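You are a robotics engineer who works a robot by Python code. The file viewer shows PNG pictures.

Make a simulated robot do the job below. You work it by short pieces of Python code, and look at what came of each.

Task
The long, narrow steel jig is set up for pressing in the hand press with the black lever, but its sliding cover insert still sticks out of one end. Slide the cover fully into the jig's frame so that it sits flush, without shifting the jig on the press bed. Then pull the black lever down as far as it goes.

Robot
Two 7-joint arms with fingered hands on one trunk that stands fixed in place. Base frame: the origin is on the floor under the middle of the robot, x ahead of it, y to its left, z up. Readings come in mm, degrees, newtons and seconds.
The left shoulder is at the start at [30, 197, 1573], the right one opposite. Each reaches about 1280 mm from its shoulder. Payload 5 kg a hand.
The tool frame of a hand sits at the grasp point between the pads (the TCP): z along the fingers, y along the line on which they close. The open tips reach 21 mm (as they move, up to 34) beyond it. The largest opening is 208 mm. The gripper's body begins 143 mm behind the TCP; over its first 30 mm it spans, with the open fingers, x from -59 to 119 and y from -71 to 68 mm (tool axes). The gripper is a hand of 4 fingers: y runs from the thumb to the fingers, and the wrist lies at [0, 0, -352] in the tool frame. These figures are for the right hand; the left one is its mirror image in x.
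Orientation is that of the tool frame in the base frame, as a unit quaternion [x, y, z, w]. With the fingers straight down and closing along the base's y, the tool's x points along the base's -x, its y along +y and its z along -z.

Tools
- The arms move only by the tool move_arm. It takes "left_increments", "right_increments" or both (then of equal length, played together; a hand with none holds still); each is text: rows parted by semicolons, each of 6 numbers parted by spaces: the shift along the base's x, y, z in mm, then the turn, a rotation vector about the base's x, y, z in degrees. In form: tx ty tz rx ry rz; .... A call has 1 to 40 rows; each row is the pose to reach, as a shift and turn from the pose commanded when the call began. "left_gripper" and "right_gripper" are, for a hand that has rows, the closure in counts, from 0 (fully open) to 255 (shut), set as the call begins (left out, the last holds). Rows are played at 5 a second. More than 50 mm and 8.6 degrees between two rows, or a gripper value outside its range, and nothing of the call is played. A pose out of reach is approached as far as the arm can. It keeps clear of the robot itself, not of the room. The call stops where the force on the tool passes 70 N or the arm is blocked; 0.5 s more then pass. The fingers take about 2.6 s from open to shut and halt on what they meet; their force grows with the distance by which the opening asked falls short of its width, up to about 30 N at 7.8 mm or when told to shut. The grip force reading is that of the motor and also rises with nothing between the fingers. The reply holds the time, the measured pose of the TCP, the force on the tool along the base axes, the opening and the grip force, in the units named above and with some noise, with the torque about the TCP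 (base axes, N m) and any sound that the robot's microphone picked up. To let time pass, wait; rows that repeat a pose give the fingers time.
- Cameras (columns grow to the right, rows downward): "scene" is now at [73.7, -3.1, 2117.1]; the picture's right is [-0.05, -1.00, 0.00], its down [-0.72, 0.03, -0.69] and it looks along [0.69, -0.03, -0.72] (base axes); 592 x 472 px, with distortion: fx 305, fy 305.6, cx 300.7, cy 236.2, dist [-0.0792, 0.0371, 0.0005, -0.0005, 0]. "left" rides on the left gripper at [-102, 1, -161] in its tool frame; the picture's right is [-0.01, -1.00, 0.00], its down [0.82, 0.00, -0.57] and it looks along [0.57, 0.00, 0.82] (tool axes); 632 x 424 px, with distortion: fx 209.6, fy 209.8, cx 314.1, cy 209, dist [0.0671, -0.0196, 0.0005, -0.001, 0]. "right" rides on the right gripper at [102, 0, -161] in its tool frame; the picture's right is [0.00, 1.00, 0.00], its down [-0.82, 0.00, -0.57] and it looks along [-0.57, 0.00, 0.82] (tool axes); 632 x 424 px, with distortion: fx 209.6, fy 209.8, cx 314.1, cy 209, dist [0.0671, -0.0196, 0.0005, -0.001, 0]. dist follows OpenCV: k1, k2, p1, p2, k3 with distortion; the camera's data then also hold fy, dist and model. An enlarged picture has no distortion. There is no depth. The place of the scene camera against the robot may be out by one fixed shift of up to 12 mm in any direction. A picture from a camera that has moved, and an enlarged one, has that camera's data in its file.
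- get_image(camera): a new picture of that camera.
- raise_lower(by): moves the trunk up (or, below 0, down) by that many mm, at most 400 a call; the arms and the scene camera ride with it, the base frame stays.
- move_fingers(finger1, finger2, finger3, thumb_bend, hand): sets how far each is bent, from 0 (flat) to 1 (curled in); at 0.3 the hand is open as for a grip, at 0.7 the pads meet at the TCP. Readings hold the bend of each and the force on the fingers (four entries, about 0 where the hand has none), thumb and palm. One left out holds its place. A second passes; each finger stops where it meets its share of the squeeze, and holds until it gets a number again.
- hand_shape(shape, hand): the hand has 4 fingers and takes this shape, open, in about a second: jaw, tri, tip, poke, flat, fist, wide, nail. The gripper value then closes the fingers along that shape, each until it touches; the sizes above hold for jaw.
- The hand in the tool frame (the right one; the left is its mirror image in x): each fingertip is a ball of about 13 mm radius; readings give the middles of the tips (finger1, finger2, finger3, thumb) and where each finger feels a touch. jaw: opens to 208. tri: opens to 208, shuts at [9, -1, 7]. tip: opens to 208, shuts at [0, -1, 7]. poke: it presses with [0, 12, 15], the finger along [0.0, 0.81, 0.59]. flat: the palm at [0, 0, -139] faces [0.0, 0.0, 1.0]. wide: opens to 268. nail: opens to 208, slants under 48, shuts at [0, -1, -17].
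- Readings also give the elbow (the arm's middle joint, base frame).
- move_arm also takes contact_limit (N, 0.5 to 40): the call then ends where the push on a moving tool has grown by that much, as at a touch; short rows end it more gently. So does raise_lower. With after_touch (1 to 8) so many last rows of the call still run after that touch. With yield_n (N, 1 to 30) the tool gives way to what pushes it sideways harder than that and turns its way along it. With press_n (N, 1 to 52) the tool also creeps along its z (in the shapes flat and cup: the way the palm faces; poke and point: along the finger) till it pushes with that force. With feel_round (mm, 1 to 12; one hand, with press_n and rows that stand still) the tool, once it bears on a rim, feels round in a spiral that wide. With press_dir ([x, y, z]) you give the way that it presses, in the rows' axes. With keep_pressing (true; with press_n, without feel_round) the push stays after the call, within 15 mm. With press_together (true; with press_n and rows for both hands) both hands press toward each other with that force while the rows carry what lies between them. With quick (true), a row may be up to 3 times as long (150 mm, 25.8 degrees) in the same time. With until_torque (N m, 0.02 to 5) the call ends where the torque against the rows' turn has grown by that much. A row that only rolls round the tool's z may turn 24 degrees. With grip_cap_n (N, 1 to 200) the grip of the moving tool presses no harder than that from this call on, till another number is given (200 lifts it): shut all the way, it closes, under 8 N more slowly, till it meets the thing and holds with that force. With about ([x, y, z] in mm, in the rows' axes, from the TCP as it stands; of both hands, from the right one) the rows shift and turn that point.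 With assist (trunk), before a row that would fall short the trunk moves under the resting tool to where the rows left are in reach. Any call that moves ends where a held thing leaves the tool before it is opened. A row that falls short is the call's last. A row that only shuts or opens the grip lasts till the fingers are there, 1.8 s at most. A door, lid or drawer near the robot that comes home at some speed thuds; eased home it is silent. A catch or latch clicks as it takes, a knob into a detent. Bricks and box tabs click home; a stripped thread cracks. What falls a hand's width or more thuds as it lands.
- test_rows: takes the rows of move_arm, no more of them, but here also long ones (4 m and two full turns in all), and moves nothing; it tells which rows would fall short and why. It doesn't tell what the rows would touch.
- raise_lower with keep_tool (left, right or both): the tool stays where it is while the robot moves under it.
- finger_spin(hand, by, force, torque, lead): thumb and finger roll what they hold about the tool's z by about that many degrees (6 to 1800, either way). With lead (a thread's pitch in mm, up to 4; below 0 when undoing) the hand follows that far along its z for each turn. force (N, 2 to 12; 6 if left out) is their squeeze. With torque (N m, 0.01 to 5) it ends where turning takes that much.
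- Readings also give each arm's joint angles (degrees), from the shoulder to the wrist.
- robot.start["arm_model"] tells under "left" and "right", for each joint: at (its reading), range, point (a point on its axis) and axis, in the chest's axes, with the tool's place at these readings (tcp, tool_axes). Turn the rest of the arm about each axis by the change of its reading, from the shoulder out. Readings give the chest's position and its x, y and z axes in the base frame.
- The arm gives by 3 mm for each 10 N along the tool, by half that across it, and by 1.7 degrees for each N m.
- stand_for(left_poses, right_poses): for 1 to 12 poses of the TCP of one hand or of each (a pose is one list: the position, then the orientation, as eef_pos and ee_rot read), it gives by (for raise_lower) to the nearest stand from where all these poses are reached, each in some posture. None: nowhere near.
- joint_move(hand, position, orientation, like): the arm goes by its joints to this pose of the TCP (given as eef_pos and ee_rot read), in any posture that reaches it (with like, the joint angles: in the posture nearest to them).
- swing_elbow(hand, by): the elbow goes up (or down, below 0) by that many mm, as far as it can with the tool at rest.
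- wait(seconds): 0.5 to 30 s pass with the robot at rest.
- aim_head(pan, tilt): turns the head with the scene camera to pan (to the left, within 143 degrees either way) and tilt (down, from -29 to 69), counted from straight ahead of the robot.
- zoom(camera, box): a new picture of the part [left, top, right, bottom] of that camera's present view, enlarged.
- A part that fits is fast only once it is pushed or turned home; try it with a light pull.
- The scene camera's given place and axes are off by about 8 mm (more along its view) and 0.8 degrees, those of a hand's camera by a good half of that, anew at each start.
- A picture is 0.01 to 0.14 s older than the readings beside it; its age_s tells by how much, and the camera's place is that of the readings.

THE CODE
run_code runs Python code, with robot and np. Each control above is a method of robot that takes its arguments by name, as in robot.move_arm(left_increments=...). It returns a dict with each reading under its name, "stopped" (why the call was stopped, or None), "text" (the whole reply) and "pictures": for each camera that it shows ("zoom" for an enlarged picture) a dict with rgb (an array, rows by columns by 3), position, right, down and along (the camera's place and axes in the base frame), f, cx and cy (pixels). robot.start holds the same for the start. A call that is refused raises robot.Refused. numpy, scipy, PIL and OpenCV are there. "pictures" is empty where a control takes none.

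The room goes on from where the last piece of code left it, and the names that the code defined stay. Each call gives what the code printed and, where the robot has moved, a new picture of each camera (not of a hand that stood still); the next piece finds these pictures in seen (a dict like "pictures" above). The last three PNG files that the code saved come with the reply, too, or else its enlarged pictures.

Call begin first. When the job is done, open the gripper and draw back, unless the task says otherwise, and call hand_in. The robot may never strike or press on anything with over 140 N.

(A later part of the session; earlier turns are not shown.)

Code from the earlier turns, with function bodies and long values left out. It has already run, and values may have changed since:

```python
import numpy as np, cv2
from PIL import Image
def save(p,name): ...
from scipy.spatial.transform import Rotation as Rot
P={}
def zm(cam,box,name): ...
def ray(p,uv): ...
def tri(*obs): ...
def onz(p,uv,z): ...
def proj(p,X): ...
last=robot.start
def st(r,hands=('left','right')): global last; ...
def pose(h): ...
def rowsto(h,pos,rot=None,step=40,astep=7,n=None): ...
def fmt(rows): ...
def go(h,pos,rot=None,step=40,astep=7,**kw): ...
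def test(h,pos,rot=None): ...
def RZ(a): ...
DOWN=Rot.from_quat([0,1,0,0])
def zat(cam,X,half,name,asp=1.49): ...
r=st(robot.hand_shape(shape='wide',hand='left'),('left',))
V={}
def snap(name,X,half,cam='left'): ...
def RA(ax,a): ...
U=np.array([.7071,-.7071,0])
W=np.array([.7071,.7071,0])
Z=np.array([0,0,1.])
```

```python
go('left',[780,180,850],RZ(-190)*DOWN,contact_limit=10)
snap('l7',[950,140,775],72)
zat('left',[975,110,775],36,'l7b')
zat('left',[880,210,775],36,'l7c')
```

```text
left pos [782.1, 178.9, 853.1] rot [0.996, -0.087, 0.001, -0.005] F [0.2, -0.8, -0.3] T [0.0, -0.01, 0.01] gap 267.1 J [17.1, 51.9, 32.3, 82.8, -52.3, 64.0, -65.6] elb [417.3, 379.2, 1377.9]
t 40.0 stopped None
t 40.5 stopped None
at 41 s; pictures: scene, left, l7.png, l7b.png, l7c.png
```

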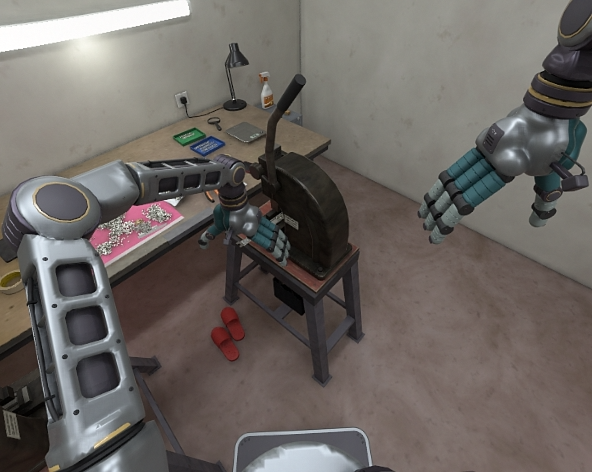

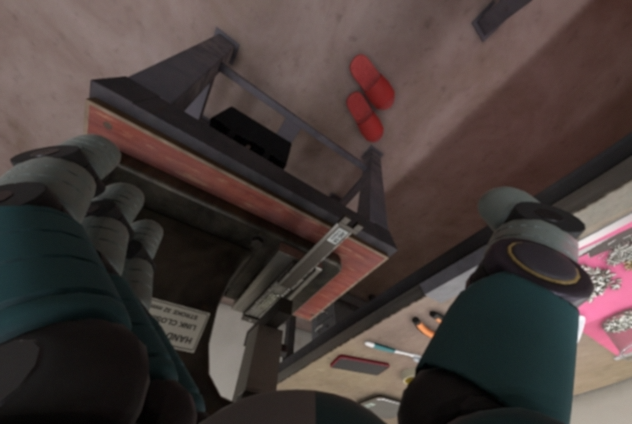

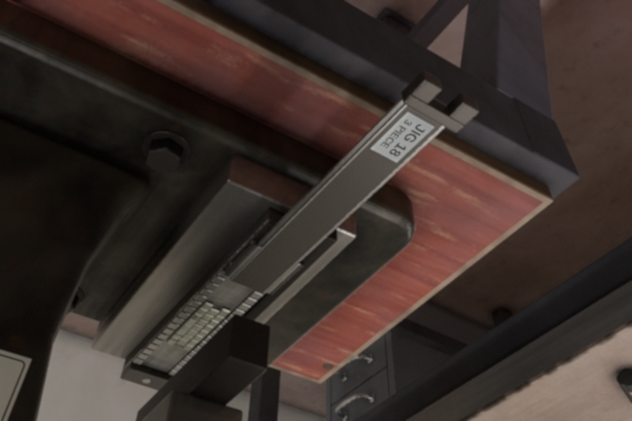

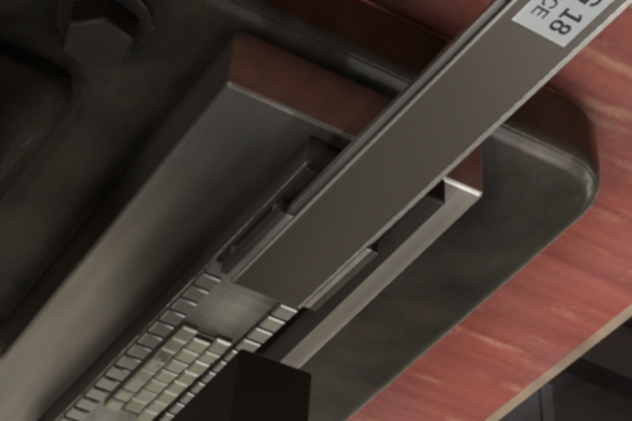

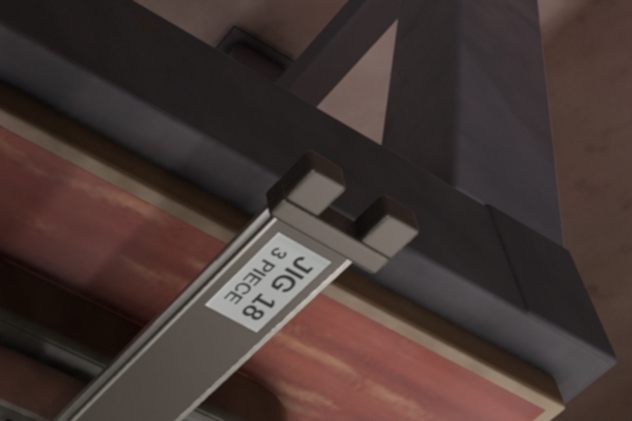

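```python
go('left',[830,300,880],RZ(-230)*DOWN)
go('left',[930,310,880],RZ(-265)*DOWN,contact_limit=10)
snap('l8',[950,140,775],72)
zat('left',[1000,85,775],40,'l8b')
zat('left',[880,210,775],36,'l8c')
```

```text
left pos [829.0, 300.6, 879.7] rot [0.906, -0.424, -0.001, -0.001] F [-1.2, 0.2, -1.4] T [0.03, -0.04, 0.01] gap 267.1 J [25.9, 55.0, 39.7, 69.6, -55.0, 73.1, -118.4] elb [410.9, 426.8, 1341.3]
t 42.3 stopped None
left pos [929.6, 309.0, 878.3] rot [0.737, -0.676, 0.003, 0.004] F [-0.4, -1.1, -0.1] T [0.06, 0.01, 0.02] gap 267.1 J [15.7, 70.7, 40.9, 33.2, -58.0, 85.6, -167.6] elb [486.0, 332.0, 1248.1]
t 46.9 stopped None
t 47.4 stopped None
at 47 s; pictures: scene, left, l8.png, l8b.png, l8c.png
```

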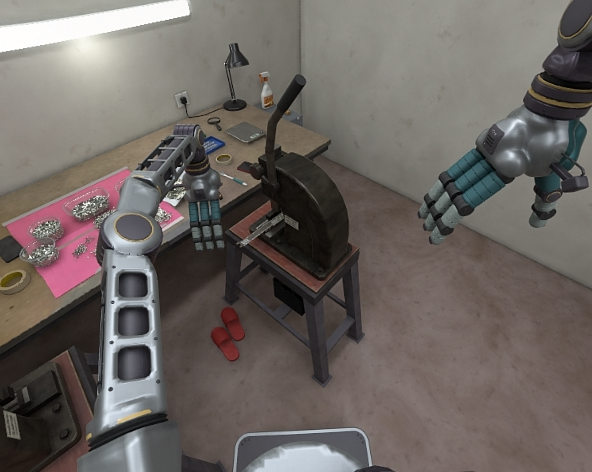

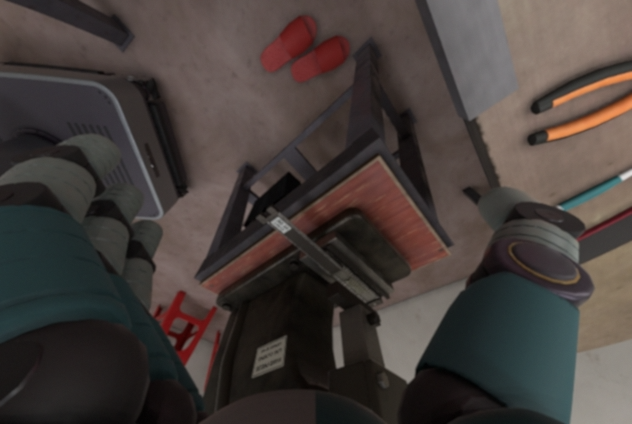

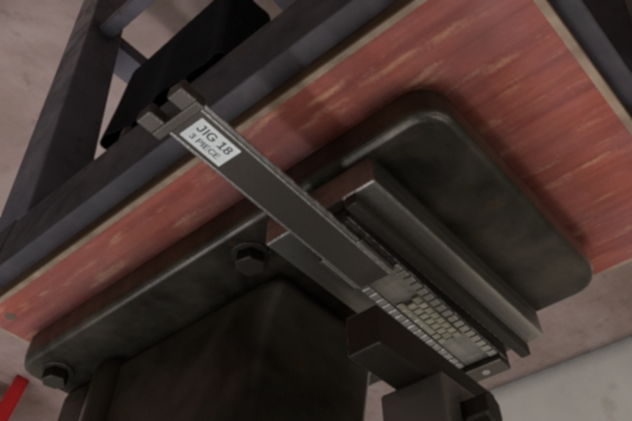

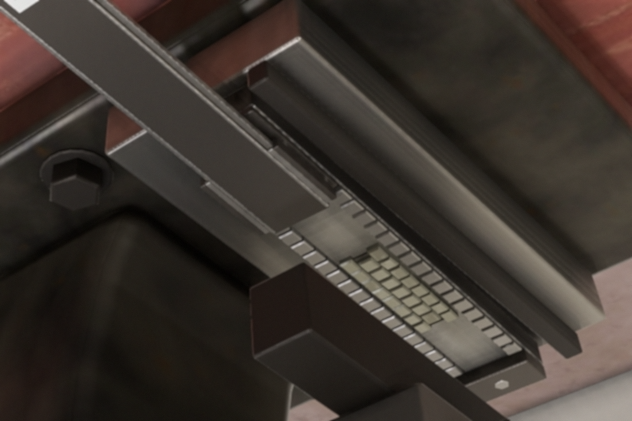

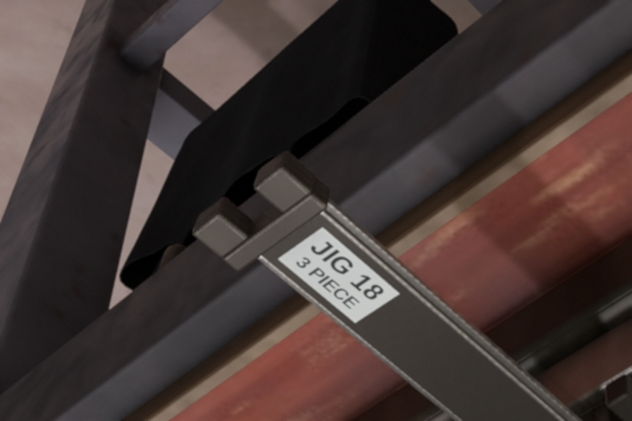

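```python
from scipy.optimize import least_squares
def refine_quad(name,pts):
    im=P[name]['rgb'].astype(np.float32).mean(2)
    from scipy.ndimage import map_coordinates as mc
    pts=np.array(pts,float);c=pts.mean(0);L=[]
    for i in range(4):
        a,b=pts[i],pts[(i+1)%4];t=(b-a)/np.linalg.norm(b-a);n=np.array([-t[1],t[0]])
        if n@(a-c)<0:n=-n
        E=[]
        for s in np.linspace(.15,.85,15):
            q=a+(b-a)*s;ds=np.arange(-3,3.01,.1)
            v=mc(im,[q[1]+n[1]*ds,q[0]+n[0]*ds],order=3,prefilter=False)
            g=np.gradient(v);E.append(q+n*ds[np.argmin(g)])
        vx,vy,x0,y0=cv2.fitLine(np.array(E,np.float32),cv2.DIST_HUBER,0,.01,.01).ravel()
        L.append(np.cross([x0,y0,1],[x0+vx,y0+vy,1]))
    out=[]
    for i in range(4):
        x=np.cross(L[i-1],L[i]);out.append(x[:2]/x[2])
    return np.array(out)
Q={'l6c':[(260,254),(338,255),(337,349),(262,348)],'l7c':[(279,232),(331,261),(256,332),(205,306)],'l8c':[(278,259),(320,226),(400,293),(356,323)],
'l5':[(297,90),(329,90),(328,135),(296,134)],'l3':[(170,135),(183,114),(221,136),(207,157)],'l1':[(110,121),(124,97),(165,123),(150,146)],'l4':[(436,151),(444,177),(400,188),(388,162)]}
obs=[]
for k,q in Q.items():
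    qq=refine_quad(k,q);print(k,(qq-np.array(q)).ravel())
    for n,uv in zip('ABCD',qq):obs.append((n,k,tuple(uv)))
def add(n,**kw):
    for k,uv in kw.items():obs.append((n,k,uv))
add('bedB',l6b=(149,131),l7b=(229,83),l8b=(107,152),l5=(237,213),l3=(268,227),l1=(214,244),l4=(250,122))
add('bedF',l6b=(464,128),l7b=(480,194),l8b=(301,39),l5=(378,210),l3=(344,138),l1=(293,145))
add('covB',l6b=(275,303),l7b=(230,280),l8b=(276,233))
add('covF',l6b=(352,303),l7b=(296,308),l8b=(331,204))
add('pin',l7=(146,381),l8b=(502,384))
add('stool',l5=(587,87),l7=(552,200),l4=(481,319))
add('bolt',l6b=(44,128),l7b=(112,41),l8b=(75,191))
add('prongF',l6c=(381,192),l7c=(418,232),l8c=(281,167))
add('prongB',l6c=(218,191),l7c=(313,165),l8c=(193,233))
add('barB',l6c=(221,248),l7c=(270,212),l8c=(237,271))
add('barF',l6c=(377,249),l7c=(373,274),l8c=(329,205))
def corr(p,d):
    R=np.array([p['right'],p['down'],p['along']],float).T
    R2=R@Rot.from_rotvec(np.radians(d[3:6])).as_matrix()
    q=dict(p);q['position']=np.array(p['position'],float)+R@d[:3];q['right'],q['down'],q['along']=R2.T
    return q
def vid(k): return {'l1':'l0','l2':'l0'}.get(k,k.rstrip('bcdef'))
def ba(obs):
    names=sorted({o[0] for o in obs});views=sorted({vid(o[1]) for o in obs})
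    X0=np.array([tri(*[(k,uv) for n,k,uv in obs if n==m])[0] for m in names])
    def f(x):
        d=x[:6];dv=x[6:6+6*len(views)].reshape(-1,6);X=x[6+6*len(views):].reshape(-1,3);r=[]
        C={k:corr(P[k],d+dv[views.index(vid(k))]) for k in {o[1] for o in obs}}
        for n,k,uv in obs:
            r+=list((proj(C[k],X[names.index(n)])-uv)/(0.6 if n in 'ABCD' else 1.5))
        r+=list(d[:3]/3)+list(d[3:]/.35)+list((dv[:,:3]/.5).ravel())+list((dv[:,3:]/.1).ravel())
        return np.array(r)
    s=least_squares(f,np.r_[np.zeros(6+6*len(views)),X0.ravel()],loss='soft_l1')
    x=s.x;X=dict(zip(names,x[6+6*len(views):].reshape(-1,3)))
    rr=s.fun[:2*len(obs)].reshape(-1,2)
    for o,e in zip(obs,rr):
        if np.linalg.norm(e)>2.5:print('big',o[:2],e)
    dv=dict(zip(views,x[6:6+6*len(views)].reshape(-1,6)))
    print('cam',np.round(x[:6],2).tolist(),'rms',rr.std())
    return x[:6],dv,X
dL,dV,X=ba(obs)
for k,v in dV.items():print(k,np.round(v,2).tolist())
for k,v in X.items():print(k,v,'u %.1f w %.1f'%(v@U,v@W))
```

```text
l6c [-0.5 -0.4  0.2 -0.4 -0.6 -0.6  0.3 -0.6]
l7c [-1.  -0.6  0.1  0.7  0.3  0.1 -1.1 -1.5]
l8c [-1.2 -0.5  2.2  0.4 -0.2  0.3 -1.3 -0.1]
l5 [-1.1 -0.6  0.1 -0.1 -0.1 -0.3 -0.1  0.3]
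l3 [-2.4  0.1 -0.2  0.1  1.5 -0.4 -0.3 -1. ]
l1 [-0.4 -2.5  1.3 -0.8 -0.2  1.1 -1.1 -0.2]
l4 [-2.4 -1.   0.8 -1.4 -0.4 -1.3 -0.8 -0.2]
big ('bolt', 'l6b') [2.7 1.4]
big ('bolt', 'l8b') [-1.9 -2.5]
cam [2.7, 8.81, 2.49, -0.18, 0.09, -0.36] rms 0.6287009564502258
l0 [-0.22, -0.07, 0.0, 0.04, -0.11, -0.04]
l3 [0.27, 0.17, -0.01, -0.05, 0.08, 0.01]
l4 [0.11, 0.26, 0.1, -0.05, 0.02, -0.02]
l5 [-0.1, 0.06, 0.04, -0.01, -0.03, 0.01]
l6 [-0.08, 0.03, 0.0, -0.04, 0.02, -0.04]
l7 [-0.05, -0.25, -0.1, 0.08, -0.01, 0.02]
l8 [0.16, -0.11, 0.02, 0.03, 0.02, 0.04]
A [877.3 200.2 796.5] u 478.8 w 761.9
B [888.8 211.7 796.5] u 478.8 w 778.2
C [908.9 191.7 796.5] u 507.1 w 778.3
D [897.4 180.2 796.4] u 507.2 w 761.9
barB [868.  198.8 800.7] u 473.2 w 754.4
barF [890.9 220.8 799.9] u 473.8 w 786.1
bedB [926.9 100.1 776.7] u 584.7 w 726.2
bedF [984.9 160.6 776.6] u 582.8 w 810.0
bolt [915.1  68.3 766.8] u 598.8 w 695.4
covB [987.   87.  795.4] u 636.4 w 759.4
covF [1003.1  102.4  795. ] u 636.9 w 781.7
pin [1089.9    0.3  793.2] u 770.5 w 770.9
prongB [857.5 209.4 800.1] u 458.3 w 754.4
prongF [879.7 231.7 800.3] u 458.2 w 785.9
stool [1036.5  291.4  723.3] u 526.9 w 938.9
at 47 s; pictures: none, as the robot has not moved
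```

```python
def uwz(u,w,z): return u*U+w*W+z*Z
def touw(p): p=np.array(p,float); return np.array([p@U,p@W,p[2]])
go('left',uwz(380,770,880),RZ(-225)*DOWN)
R9=RA(-W,45)*RZ(-225)*DOWN
test('left',uwz(420,770,800),R9)
go('left',uwz(420,770,800),R9,contact_limit=8)
snap('l9',[950,140,790],50)
zat('left',[975,110,790],36,'l9b')
```

```text
left pos [813.4, 276.4, 881.1] rot [0.924, -0.383, -0.004, 0.0] F [0.3, -0.5, -0.4] T [0.0, 0.03, 0.0] gap 267.1 J [24.8, 53.5, 38.8, 73.5, -54.3, 71.8, -110.3] elb [407.1, 425.0, 1352.5]
t 49.2 stopped None
every row is in reach
left fingertips at the last pose, as now bent (base frame): [[713.0, 166.0, 781.0], [732.0, 148.0, 807.0], [750.0, 130.0, 833.0], [938.0, 361.0, 811.0]]
left pos [841.1, 247.7, 800.7] rot [0.855, -0.352, 0.352, 0.145] F [-0.2, 0.3, 0.4] T [0.02, -0.02, -0.01] gap 267.1 J [57.3, 61.6, 54.8, 96.1, -54.2, 23.3, -124.8] elb [294.9, 593.0, 1235.1]
t 53.3 stopped None
t 53.9 stopped None
at 54 s; pictures: scene, left, l9.png, l9b.png
```

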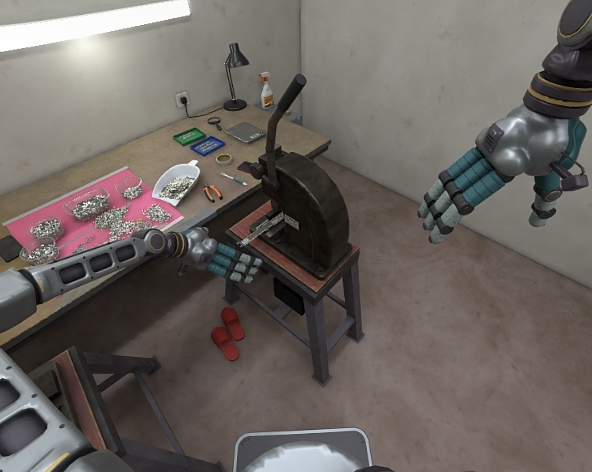

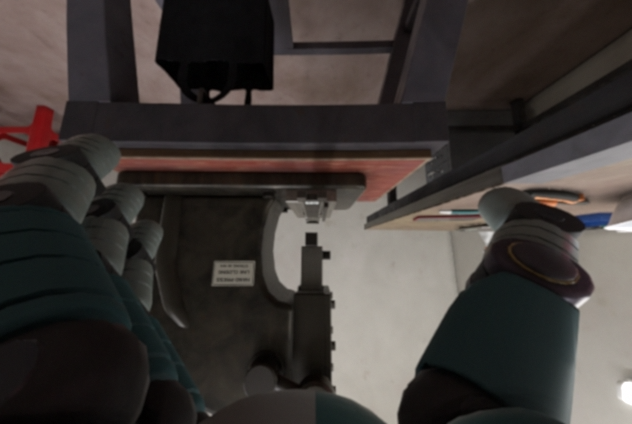

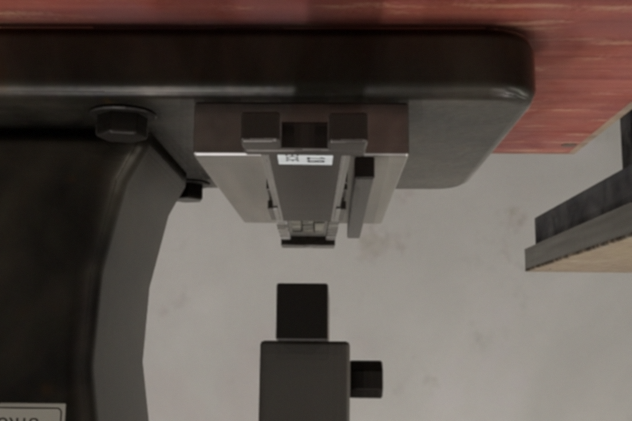

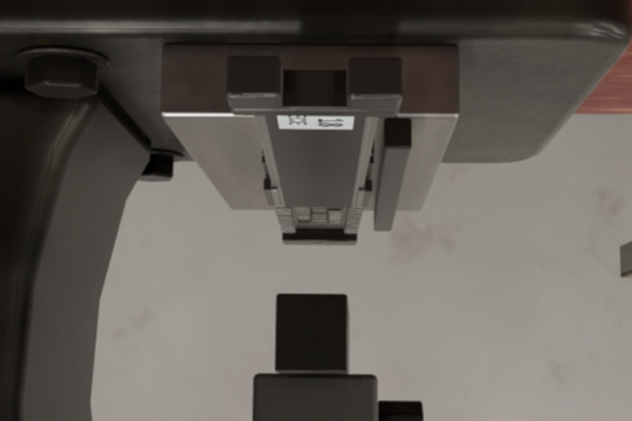

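```python
add('C',l9b=(353,129.3));add('D',l9b=(279,128.3))
add('bedB',l9b=(161,114));add('bedF',l9b=(459,116))
add('prongB',l9b=(227,93));add('prongF',l9b=(402,95))
add('covB',l9b=(286,207));add('covF',l9b=(351,208))
dL,dV,X=ba(obs)
for k,v in X.items():print(k,v,touw(v))
def C(k): return corr(P[k],dL+dV.get(vid(k),0))
def onu(p,uv,u):
    o,d=ray(p,uv);return touw(o+d*(u-o@U)/(d@U))
def onw(p,uv,w):
    o,d=ray(p,uv);return touw(o+d*(w-o@W)/(d@W))
for uv in [(227,57),(281,57),(281,93),(349,58),(349,94),(402,58)]: print(uv,onu(C('l9b'),uv,458))
```

```text
big ('bolt', 'l6b') [2.7 1.4]
big ('bolt', 'l8b') [-1.9 -2.4]
cam [2.75, 5.31, 6.64, -0.24, 0.09, -0.36] rms 0.6327893413707255
A [877.2 200.3 791.3] [478.6 761.9 791.3]
B [888.7 211.8 791.3] [478.6 778.2 791.3]
C [908.8 191.8 791.4] [507.  778.2 791.4]
D [897.3 180.3 791.3] [507.  761.9 791.3]
barB [867.9 198.9 795.5] [473.  754.3 795.5]
barF [890.8 220.9 794.7] [473.7 786.1 794.7]
bedB [926.7 100.1 771.8] [584.5 726.  771.8]
bedF [984.7 160.9 771.7] [582.5 810.  771.7]
bolt [914.9  68.5 762. ] [598.5 695.4 762. ]
covB [986.7  87.4 790.8] [635.9 759.5 790.8]
covF [1002.4  102.8  790.6] [636.2 781.5 790.6]
pin [1089.5    0.7  788.7] [769.9 770.9 788.7]
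prongB [857.3 209.4 794.9] [458.1 754.3 794.9]
prongF [879.6 231.7 795. ] [458.1 785.9 795. ]
stool [1036.2  291.4  718.5] [526.6 938.8 718.5]
(227, 57) [458.  754.1 788.2]
(281, 57) [458.  763.9 788.1]
(281, 93) [458.  764.  794.8]
(349, 58) [458.  776.2 788.2]
(349, 94) [458.  776.2 794.9]
(402, 58) [458.  785.8 788.1]
at 54 s; pictures: none, as the robot has not moved
```

```python
go('left',uwz(370,770,820),R9)
r=st(robot.hand_shape(shape='poke',hand='left'),('left',))
RP=RA(-W,38)*RZ(-135)*DOWN
print(RP.apply([0,.81,.59])@U,RP.apply([0,.81,.59])[2])
test('left',uwz(400,770,792),RP)
go('left',uwz(370,770,820),RP)
tips=[]
for i in range(6):
    r=robot.wait(seconds=0.5);tips.append(r['left_fingertips'][3])
st(r,('left',));TIP=np.mean(tips,0);print(tips,TIP)
def tcp_for(ball,R=RP): return np.array(ball)-R.apply(TIP)
def ball():
    p,R=pose('left');return touw(p+R.apply(TIP))
go('left',tcp_for(uwz(410,770,791.5)),RP,contact_limit=5)
print(ball())
test('left',tcp_for(uwz(580,770,791.5)),RP)
zm('scene',[212,192,312,272],'s6')
```

```text
left pos [806.1, 283.0, 819.2] rot [0.853, -0.353, 0.356, 0.145] F [-0.1, -0.2, -0.1] T [0.02, 0.04, -0.03] gap 267.1 J [64.1, 59.3, 58.4, 100.4, -52.8, 24.2, -128.0] elb [250.3, 615.4, 1246.6]
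t 54.7 stopped None
left pos [807.0, 284.2, 818.3] rot [0.853, -0.353, 0.356, 0.146] F [0.0, 1.2, -0.9] T [0.0, 0.01, -0.04] gap 0.0 J [64.2, 59.4, 58.7, 100.3, -52.6, 24.6, -128.2] elb [247.1, 615.6, 1245.2]
t 56.3 stopped None
1.0015193761546017 0.03375945038581752
every row is in reach
left fingertips at the last pose, as now bent (base frame): [[788.0, 247.0, 840.0], [816.0, 271.0, 843.0], [840.0, 299.0, 840.0], [832.0, 255.0, 792.0]]
left pos [805.6, 279.7, 820.9] rot [0.874, 0.361, 0.124, 0.301] F [0.8, -0.6, -0.1] T [0.02, 0.02, 0.04] gap 0.0 J [46.3, 46.1, 35.3, 98.8, -18.9, 20.6, -58.1] elb [304.8, 537.6, 1360.5]
t 60.0 stopped None
left pos [805.5, 279.8, 820.9] rot [0.874, 0.361, 0.124, 0.301] F [0.5, -0.7, 0.6] T [-0.01, -0.01, -0.01] gap 0.0 J [46.3, 46.1, 35.3, 98.8, -18.9, 20.6, -58.1] elb [304.8, 537.6, 1360.5]
t 63.1 stopped None
[[0.0, -0.3, 5.8], [0.0, -0.3, 5.8], [0.0, -0.3, 5.8], [0.0, -0.3, 5.8], [0.0, -0.3, 5.8], [0.0, -0.3, 5.8]] [ 0.  -0.3  5.8]
left pos [833.4, 256.8, 795.7] rot [0.874, 0.362, 0.124, 0.302] F [0.0, 0.6, -0.4] T [0.02, 0.0, -0.01] gap 0.0 J [41.9, 50.0, 32.6, 94.9, -19.8, 19.5, -56.6] elb [335.7, 520.3, 1338.6]
t 65.3 stopped None
[411.1 770.9 790.9]
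every row is in reach
left fingertips at the last pose, as now bent (base frame): [[912.0, 125.0, 850.0], [938.0, 151.0, 851.0], [964.0, 177.0, 851.0], [954.0, 135.0, 793.0]]
at 65 s; pictures: scene, left, s6.png
```

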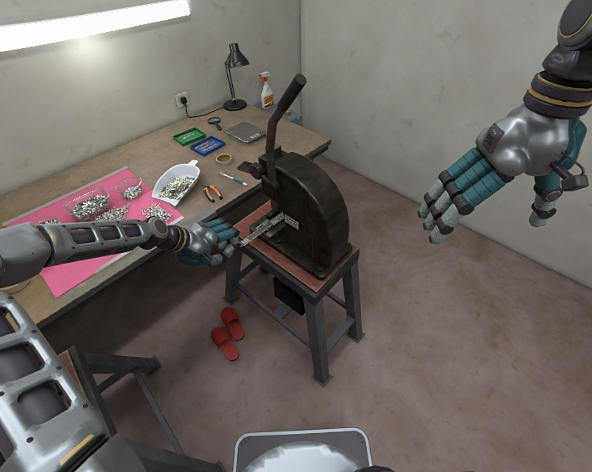

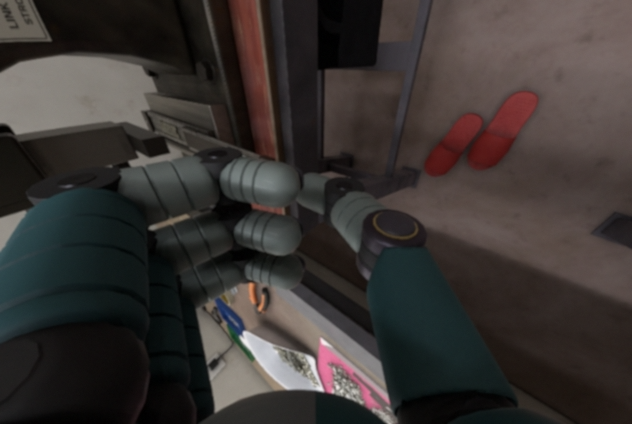

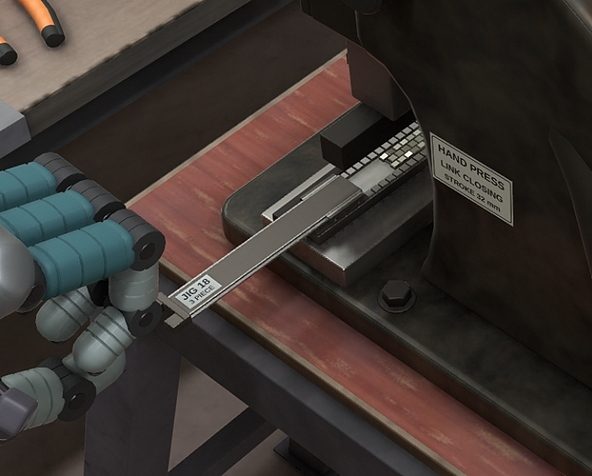

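```python
az=22
h=np.array([np.cos(np.radians(az)),np.sin(np.radians(az)),0])
RO=RA(np.cross(-Z,h),30)*RZ(az)*DOWN
pO=uwz(440,470,890)
print(pO, touw(pO+RO.apply([102,0,-161])), touw(pO+RO.apply([0,-135,0])),touw(pO+RO.apply([0,135,0])))
test('right',[560,-60,1000],RO)
test('right',pO,RO)
```

```text
[643.5  21.2 890. ] [374.  314.6 978.4] [564.3 417.2 890. ] [315.7 522.7 890. ]
every row is in reach
right fingertips at the last pose, as now bent (base frame): [[492.0, 36.0, 973.0], [521.0, 48.0, 991.0], [551.0, 60.0, 1010.0], [608.0, -170.0, 993.0]]
every row is in reach
right fingertips at the last pose, as now bent (base frame): [[575.0, 117.0, 863.0], [605.0, 129.0, 881.0], [635.0, 141.0, 900.0], [692.0, -89.0, 883.0]]
at 65 s; pictures: scene
```

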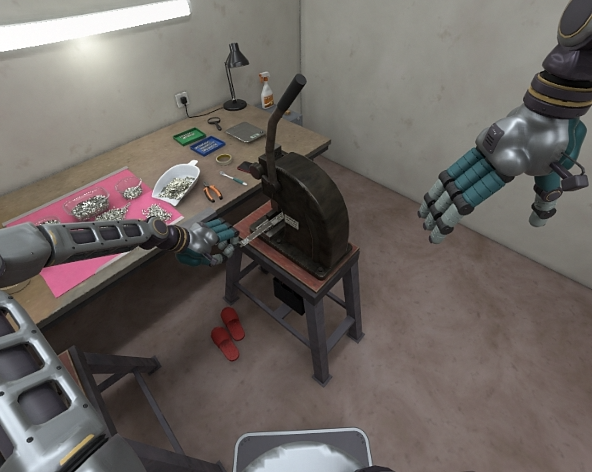

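```python
go('right',[540,-60,1000],RO)
go('right',pO,RO,contact_limit=8)
st(last,('left',));print(ball())
zat('right',[940,150,785],50,'r2')
```

```text
right pos [539.8, -59.9, 999.1] rot [-0.184, 0.949, 0.051, 0.252] F [0.1, -0.2, 0.4] T [0.01, 0.03, 0.03] gap 207.8 J [-16.1, 6.5, 2.6, 142.2, -66.8, 16.9, -35.6] elb [121.9, -328.3, 1609.0]
t 68.1 stopped None
right pos [643.3, 16.1, 888.2] rot [-0.184, 0.949, 0.05, 0.253] F [-0.2, 0.7, -1.1] T [0.01, 0.03, 0.02] gap 207.8 J [-17.7, 31.1, 1.0, 129.6, -109.1, 16.5, 7.9] elb [301.4, -248.3, 1555.2]
t 76.2 stopped None
left pos [832.0, 256.8, 796.4] rot [0.874, 0.361, 0.124, 0.301] F [0.5, -0.9, 0.5] T [0.01, 0.0, 0.02] gap 0.0 J [41.9, 49.9, 32.5, 95.2, -19.8, 19.2, -56.5] elb [335.6, 523.6, 1339.6]
t 76.2 stopped None
[410.1 769.9 791.6]
at 76 s; pictures: scene, right, r2.png
```

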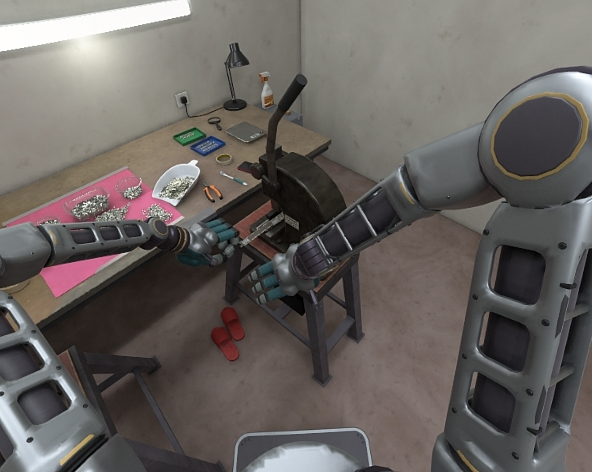

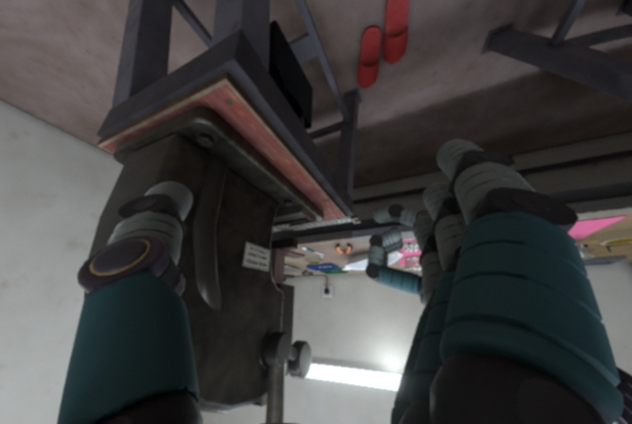

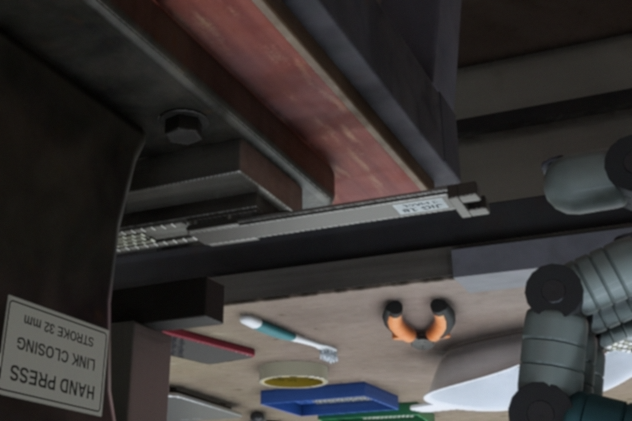

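```python
JD=np.array([np.cos(np.radians(-44.85)),np.sin(np.radians(-44.85)),0])
def push(du,dw=0,dz=0,step=2,**kw):
    d=JD*du+W*dw+Z*dz
    n=int(max(1,np.ceil(np.linalg.norm(d)/step)))
    rows=[np.r_[d*(i+1)/n,0,0,0] for i in range(n)]
    r=robot.move_arm(left_increments=fmt(rows),**kw);st(r,())
    r=robot.wait(seconds=0.6);st(r,())
    print('ball',ball(),'F uwz',touw(r['left_contact_force']),'fing',r['left_finger forces'],'tip',r['left_fingertips'][3])
    for l in r['text'].split('\n'):
        if 'sound' in l or 'touch' in l: print(l)
    return r
def mon(n):
    a=zm('scene',[236,200,306,256],'ms%d'%n)
    b=zm('right',[268,176,390,258],'mr%d'%n)
    Image.fromarray(b['rgb'][::-1,::-1].astype(np.uint8)).save('mr%d.png'%n)
push(30,step=5,contact_limit=3)
mon(0)
zm('left',[130,70,310,190],'ml0')
```

```text
t 78.0 stopped None
t 78.6 stopped None
ball [438.8 771.  792.8] F uwz [ 1.2  0.1 -0.5] fing [0.0, 0.0, 0.0, 0.1, 0.0, 0.0] tip [0.0, -0.3, 5.8]
at 79 s; pictures: scene, left, ms0.png, mr0.png, ml0.png
```

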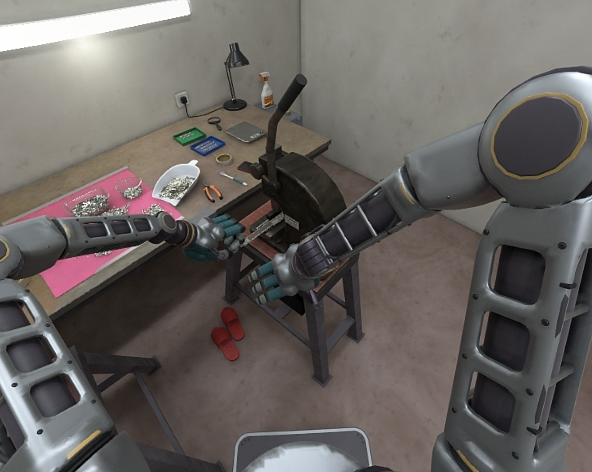

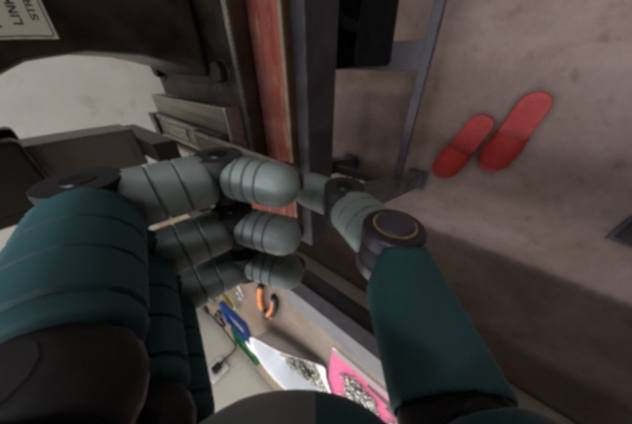

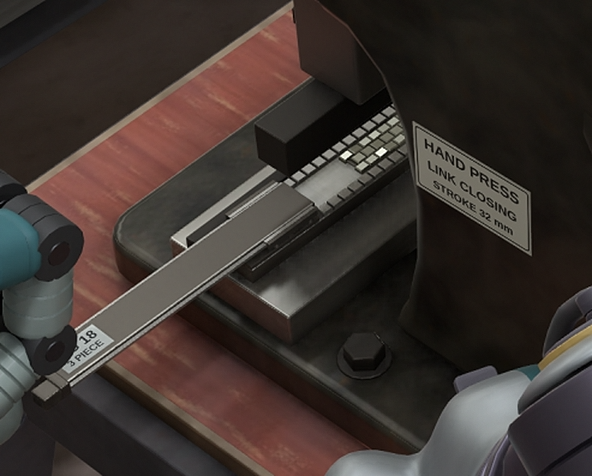

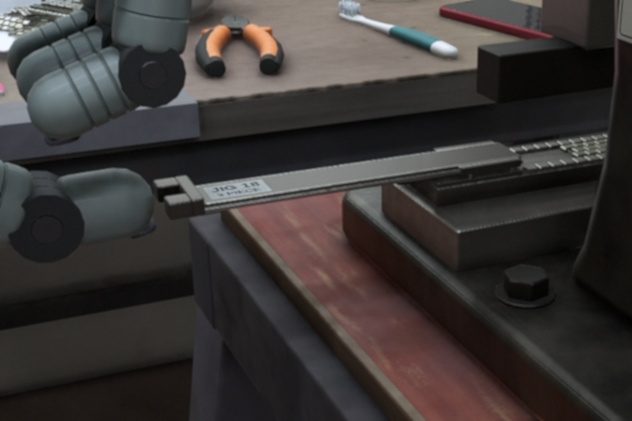

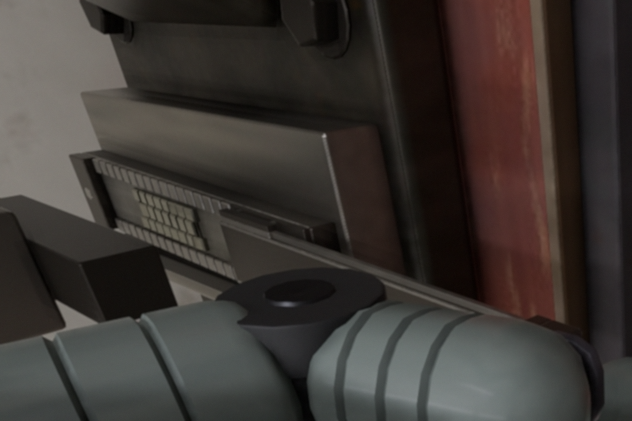

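```python
def shift(a,b,box,s=14):
    A=P[a]['rgb'].astype(np.float32).mean(2);B=P[b]['rgb'].astype(np.float32).mean(2)
    x0,y0,x1,y1=box
    T=A[y0:y1,x0:x1];S=B[max(0,y0-s):y1+s,max(0,x0-s):x1+s]
    m=cv2.matchTemplate(S,T,cv2.TM_CCOEFF_NORMED);j,i=np.unravel_index(m.argmax(),m.shape)
    def sub(v,k):
        if 0<k<len(v)-1: return k+.5*(v[k-1]-v[k+1])/(v[k-1]-2*v[k]+v[k+1])
        return k
    return round(float(sub(m[j],i)-min(s,x0)),2),round(float(sub(m[:,i],j)-min(s,y0)),2),round(float(m.max()),2)
push(0,-0.7,-1)
push(11,step=1)
mon(1)
def rep(n):
    print('scene: bolt',shift('ms0','ms%d'%n,(335,325,395,385)),'sign',shift('ms0','ms%d'%n,(420,130,530,240)),'links',shift('ms0','ms%d'%n,(340,115,405,180)),'frame end',shift('ms0','ms%d'%n,(238,255,285,285)),'cover head',shift('ms0','ms%d'%n,(280,180,322,215)))
rep(1)
```

```text
t 79.3 stopped None
t 79.9 stopped None
ball [439.2 770.7 790.8] F uwz [ 0.4  0.2 -0.1] fing [0.0, 0.0, 0.1, 0.0, 0.0, 0.1] tip [0.0, -0.3, 5.8]
t 82.3 stopped None
t 82.9 stopped None
ball [451.3 769.8 792.4] F uwz [-0.6  0.   0.1] fing [0.0, 0.1, 0.0, 0.0, 0.8, 0.0] tip [0.3, -0.1, 6.0]
left_touch: [-, -, -, [-1.9, 11.2, 15.6]]
scene: bolt (0.01, 0.02, 0.99) sign (0.01, -0.0, 1.0) links (0.05, 0.02, 1.0) frame end (0.05, 0.03, 0.99) cover head (9.73, -6.82, 0.92)
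at 83 s; pictures: scene, left, ms1.png, mr1.png
```

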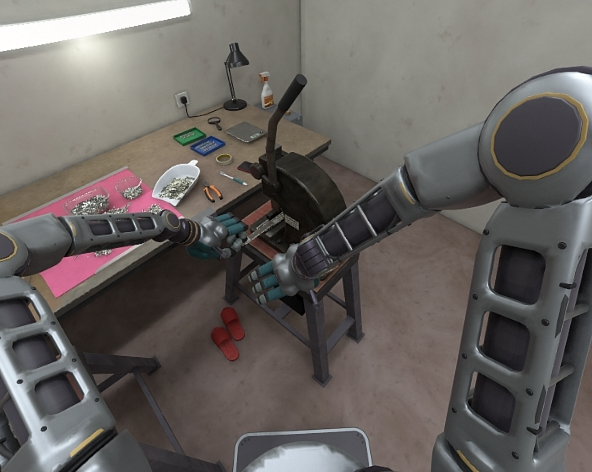

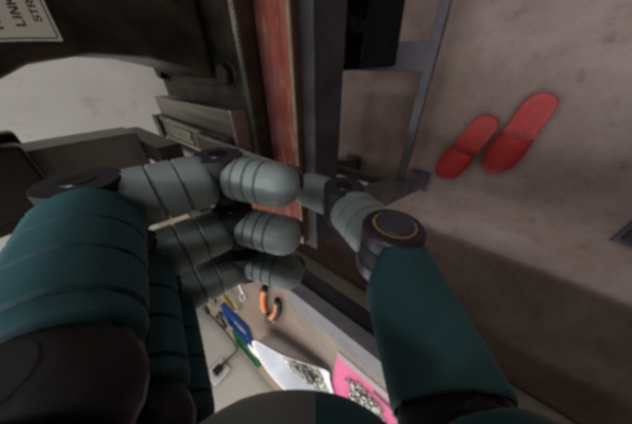

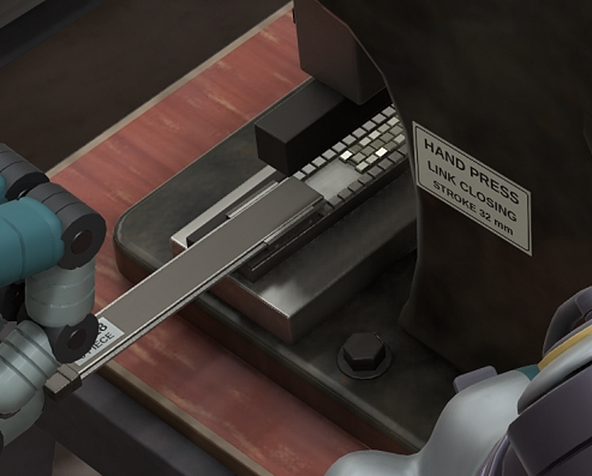

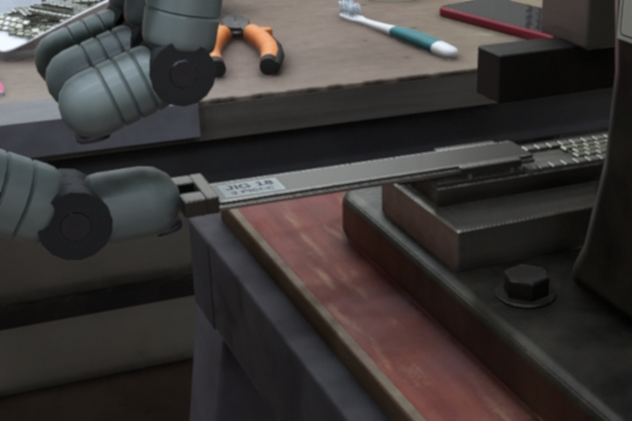

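```python
def rep(n):
    print('scene: bolt',shift('ms0','ms%d'%n,(335,325,395,385)),'sign',shift('ms0','ms%d'%n,(420,130,530,240)),'frame side',shift('ms0','ms%d'%n,(345,175,405,205)),'frame end',shift('ms0','ms%d'%n,(240,262,285,285)))
    print('right: bolt',shift('mr0','mr%d'%n,(75,110,135,160)),'frame end',shift('mr0','mr%d'%n,(150,215,215,242)))
push(12,step=1.5);mon(2);rep(2)
push(15,step=1.5);mon(3);rep(3)
```

```text
t 84.8 stopped None
t 85.4 stopped None
ball [460.4 769.7 789.8] F uwz [-0.7  0.3 -0.5] fing [0.0, 0.0, 0.0, 0.0, 0.4, 0.1] tip [0.2, 0.9, 5.8]
left_touch: [-, -, -, [3.1, 11.6, 13.4]]
scene: bolt (-0.09, 0.02, 0.99) sign (-0.08, 0.05, 1.0) frame side (0.0, -0.08, 0.99) frame end (-0.06, -0.01, 0.98)
right: bolt (-0.38, 0.05, 0.99) frame end (-0.46, 0.06, 0.99)
t 87.7 stopped None
t 88.3 stopped None
ball [479.6 770.7 790.4] F uwz [-0.6 -0.6 -0.3] fing [0.0, 0.0, 0.0, 0.0, 0.3, 0.0] tip [-1.2, 0.0, 6.0]
scene: bolt (-0.19, 0.04, 0.98) sign (-0.19, 0.12, 0.99) frame side (0.09, -0.04, 0.71) frame end (-0.21, -0.09, 0.96)
right: bolt (-0.21, 0.04, 0.99) frame end (-0.26, 0.05, 0.99)
at 88 s; pictures: scene, left, mr2.png, ms3.png, mr3.png
```

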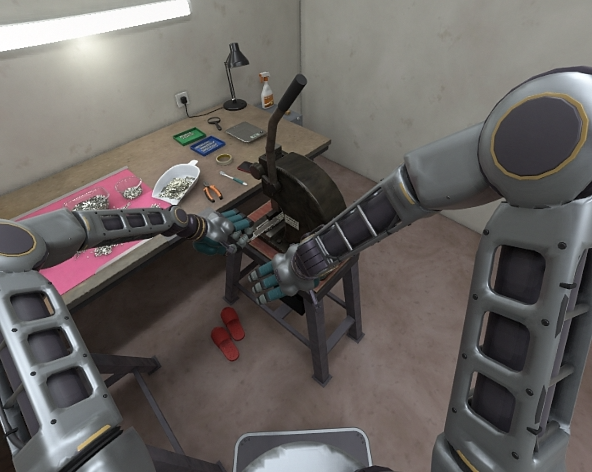

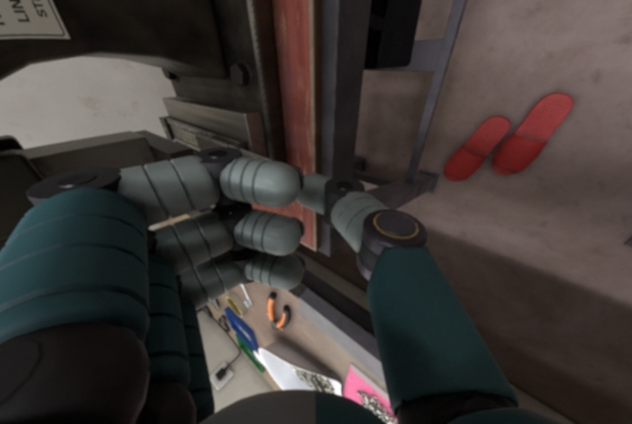

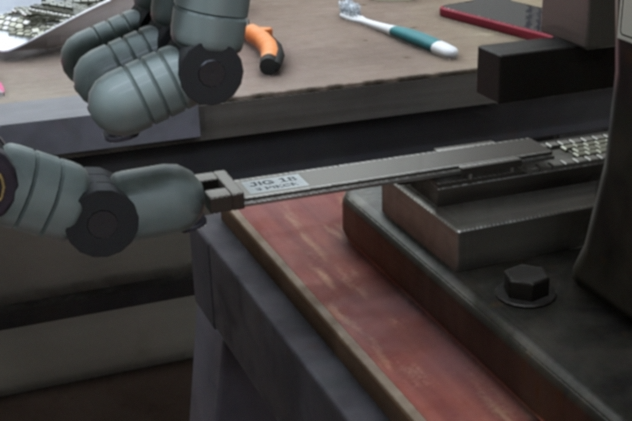

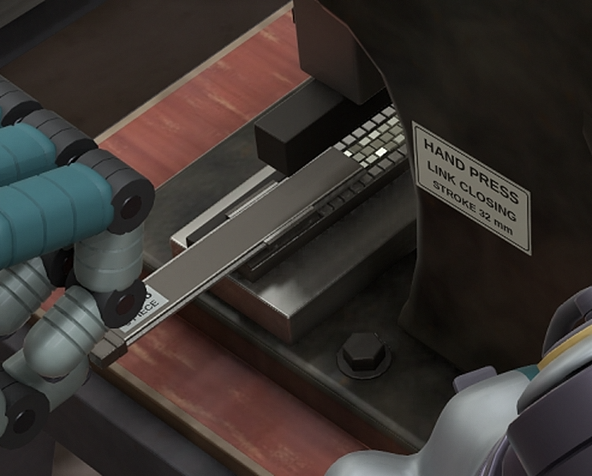

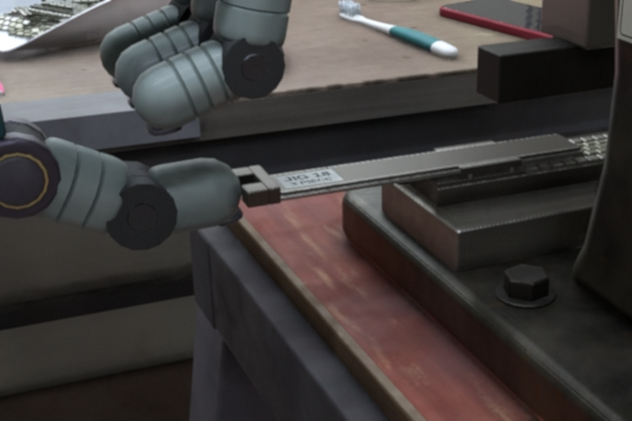

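```python
def frame_shift(n):
    a=shift('mr0','mr%d'%n,(75,110,135,160));b=shift('mr0','mr%d'%n,(150,215,215,242))
    return np.array([b[0]-a[0],b[1]-a[1]]),b[2]
k=4
for i in range(3):
    push(18,step=1.5);mon(k);rep(k)
    fs,q=frame_shift(k);k+=1
    if np.linalg.norm(fs)>1.0: print('MOVED',fs);break
zm('left',[150,50,330,170],'ml1')
```

```text
t 91.1 stopped None
t 91.7 stopped None
ball [495.2 771.7 790.8] F uwz [-0.2 -0.4  0.2] fing [0.1, 0.0, 0.1, 0.1, 0.5, 0.0] tip [-1.2, 0.0, 6.0]
left_touch: [-, -, -, [5.6, 10.6, 13.2]]
scene: bolt (-0.26, 0.05, 0.97) sign (-0.28, 0.18, 0.98) frame side (-10.13, 7.37, 0.7) frame end (-0.31, -0.15, 0.95)
right: bolt (-0.38, 0.0, 0.99) frame end (-0.51, -0.06, 0.99)
t 94.5 stopped None
t 95.1 stopped None
ball [512.5 770.8 791.2] F uwz [0.5 0.6 0.7] fing [0.0, 0.0, 0.0, 0.1, 0.4, 0.0] tip [-1.2, 0.0, 6.0]
left_touch: [-, -, -, [1.8, 10.9, 14.3]]
scene: bolt (-0.33, 0.04, 0.97) sign (-0.37, 0.22, 0.97) frame side (-10.07, 7.28, 0.71) frame end (-0.34, -0.16, 0.94)
right: bolt (-0.32, 0.0, 0.99) frame end (-0.32, 0.03, 0.99)
t 97.7 stopped None
t 98.3 stopped None
ball [531.5 773.1 790.1] F uwz [-0.4 -0.9  0.3] fing [0.1, 0.0, 0.0, 0.0, 0.9, 0.0] tip [-1.2, 0.0, 6.0]
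left_touch: [-, -, -, [4.2, 11.0, 14.3]]
scene: bolt (-0.36, 0.05, 0.96) sign (-0.52, -0.24, 0.96) frame side (-10.15, 7.29, 0.68) frame end (-0.45, -0.18, 0.92)
right: bolt (-0.32, -0.07, 0.99) frame end (-0.47, 0.01, 0.98)
at 98 s; pictures: scene, left, ms6.png, mr6.png, ml1.png
```

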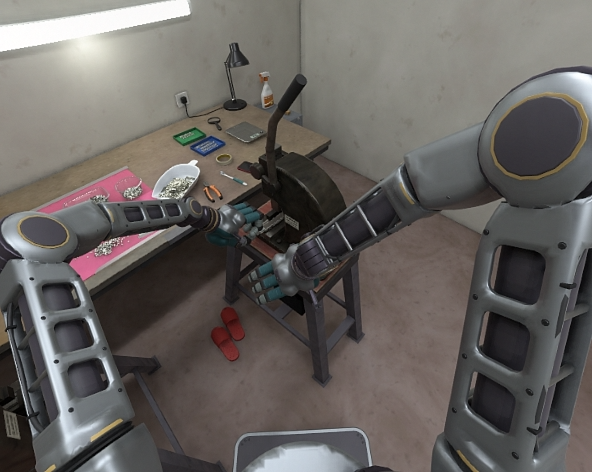

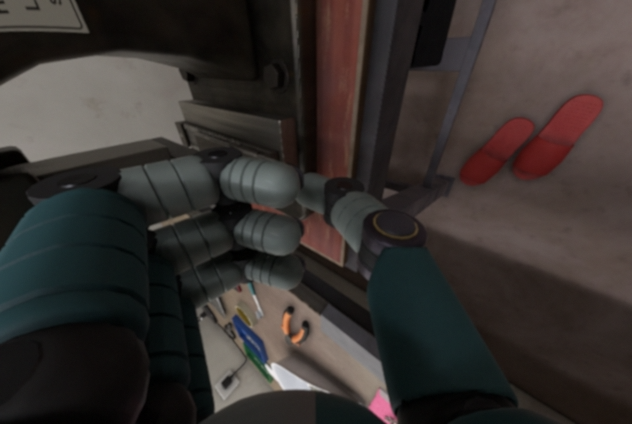

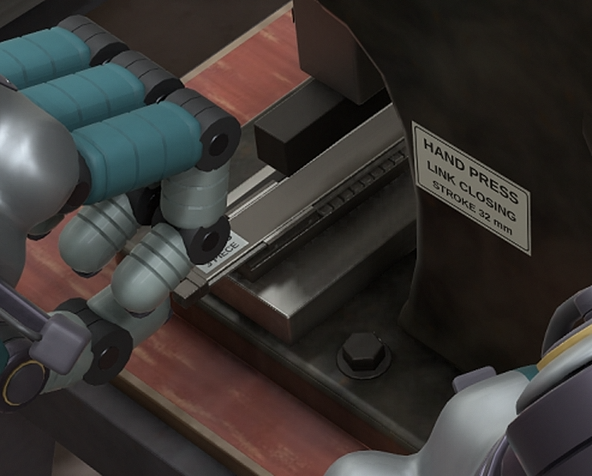

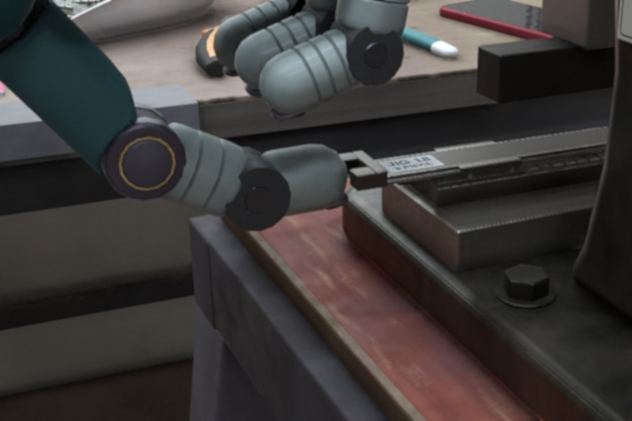

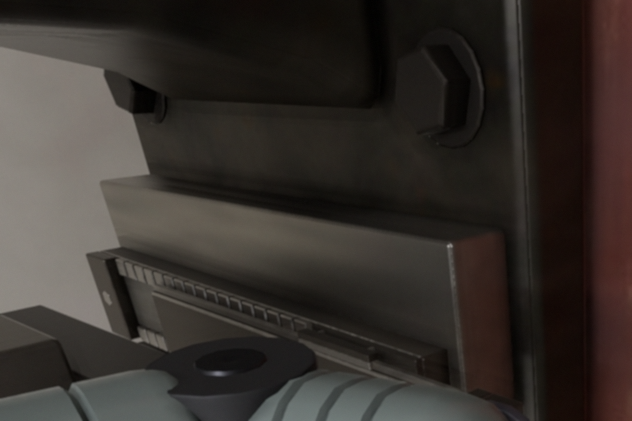

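```python
z=zm('left',[165,100,275,170],'ml2')
def bright(name,g=0.6,rot=False,out=None,crop=None,scale=1):
    a=P[name]['rgb'].astype(float)/255
    if crop: a=a[crop[1]:crop[3],crop[0]:crop[2]]
    a=np.clip(a/np.percentile(a,99.5),0,1)**g
    if rot:a=a[::-1,::-1]
    im=Image.fromarray((a*255).astype(np.uint8))
    if scale!=1: im=im.resize((int(im.width*scale),int(im.height*scale)),Image.BICUBIC)
    im.save(out or name+'.png')
bright('ml2')
bright('l8b',crop=(400,290,600,421),scale=4,out='c1.png')
bright('l7b',crop=(170,110,420,330),scale=3,out='c2.png')
print(touw(onz(C('ml1'),(153,293),790.8)))
for z in (788,790,792): print(z,touw(onz(C('ml1'),(104,260),z)),touw(onz(C('ml1'),(88,254),z)))
```

```text
[720.8 760.  790.8]
788 [760.9 755.3 788. ] [774.2 755.1 788. ]
790 [755.8 754.1 790. ] [768.9 753.9 790. ]
792 [750.7 752.9 792. ] [763.5 752.8 792. ]
at 98 s; pictures: ml2.png, c1.png, c2.png
```

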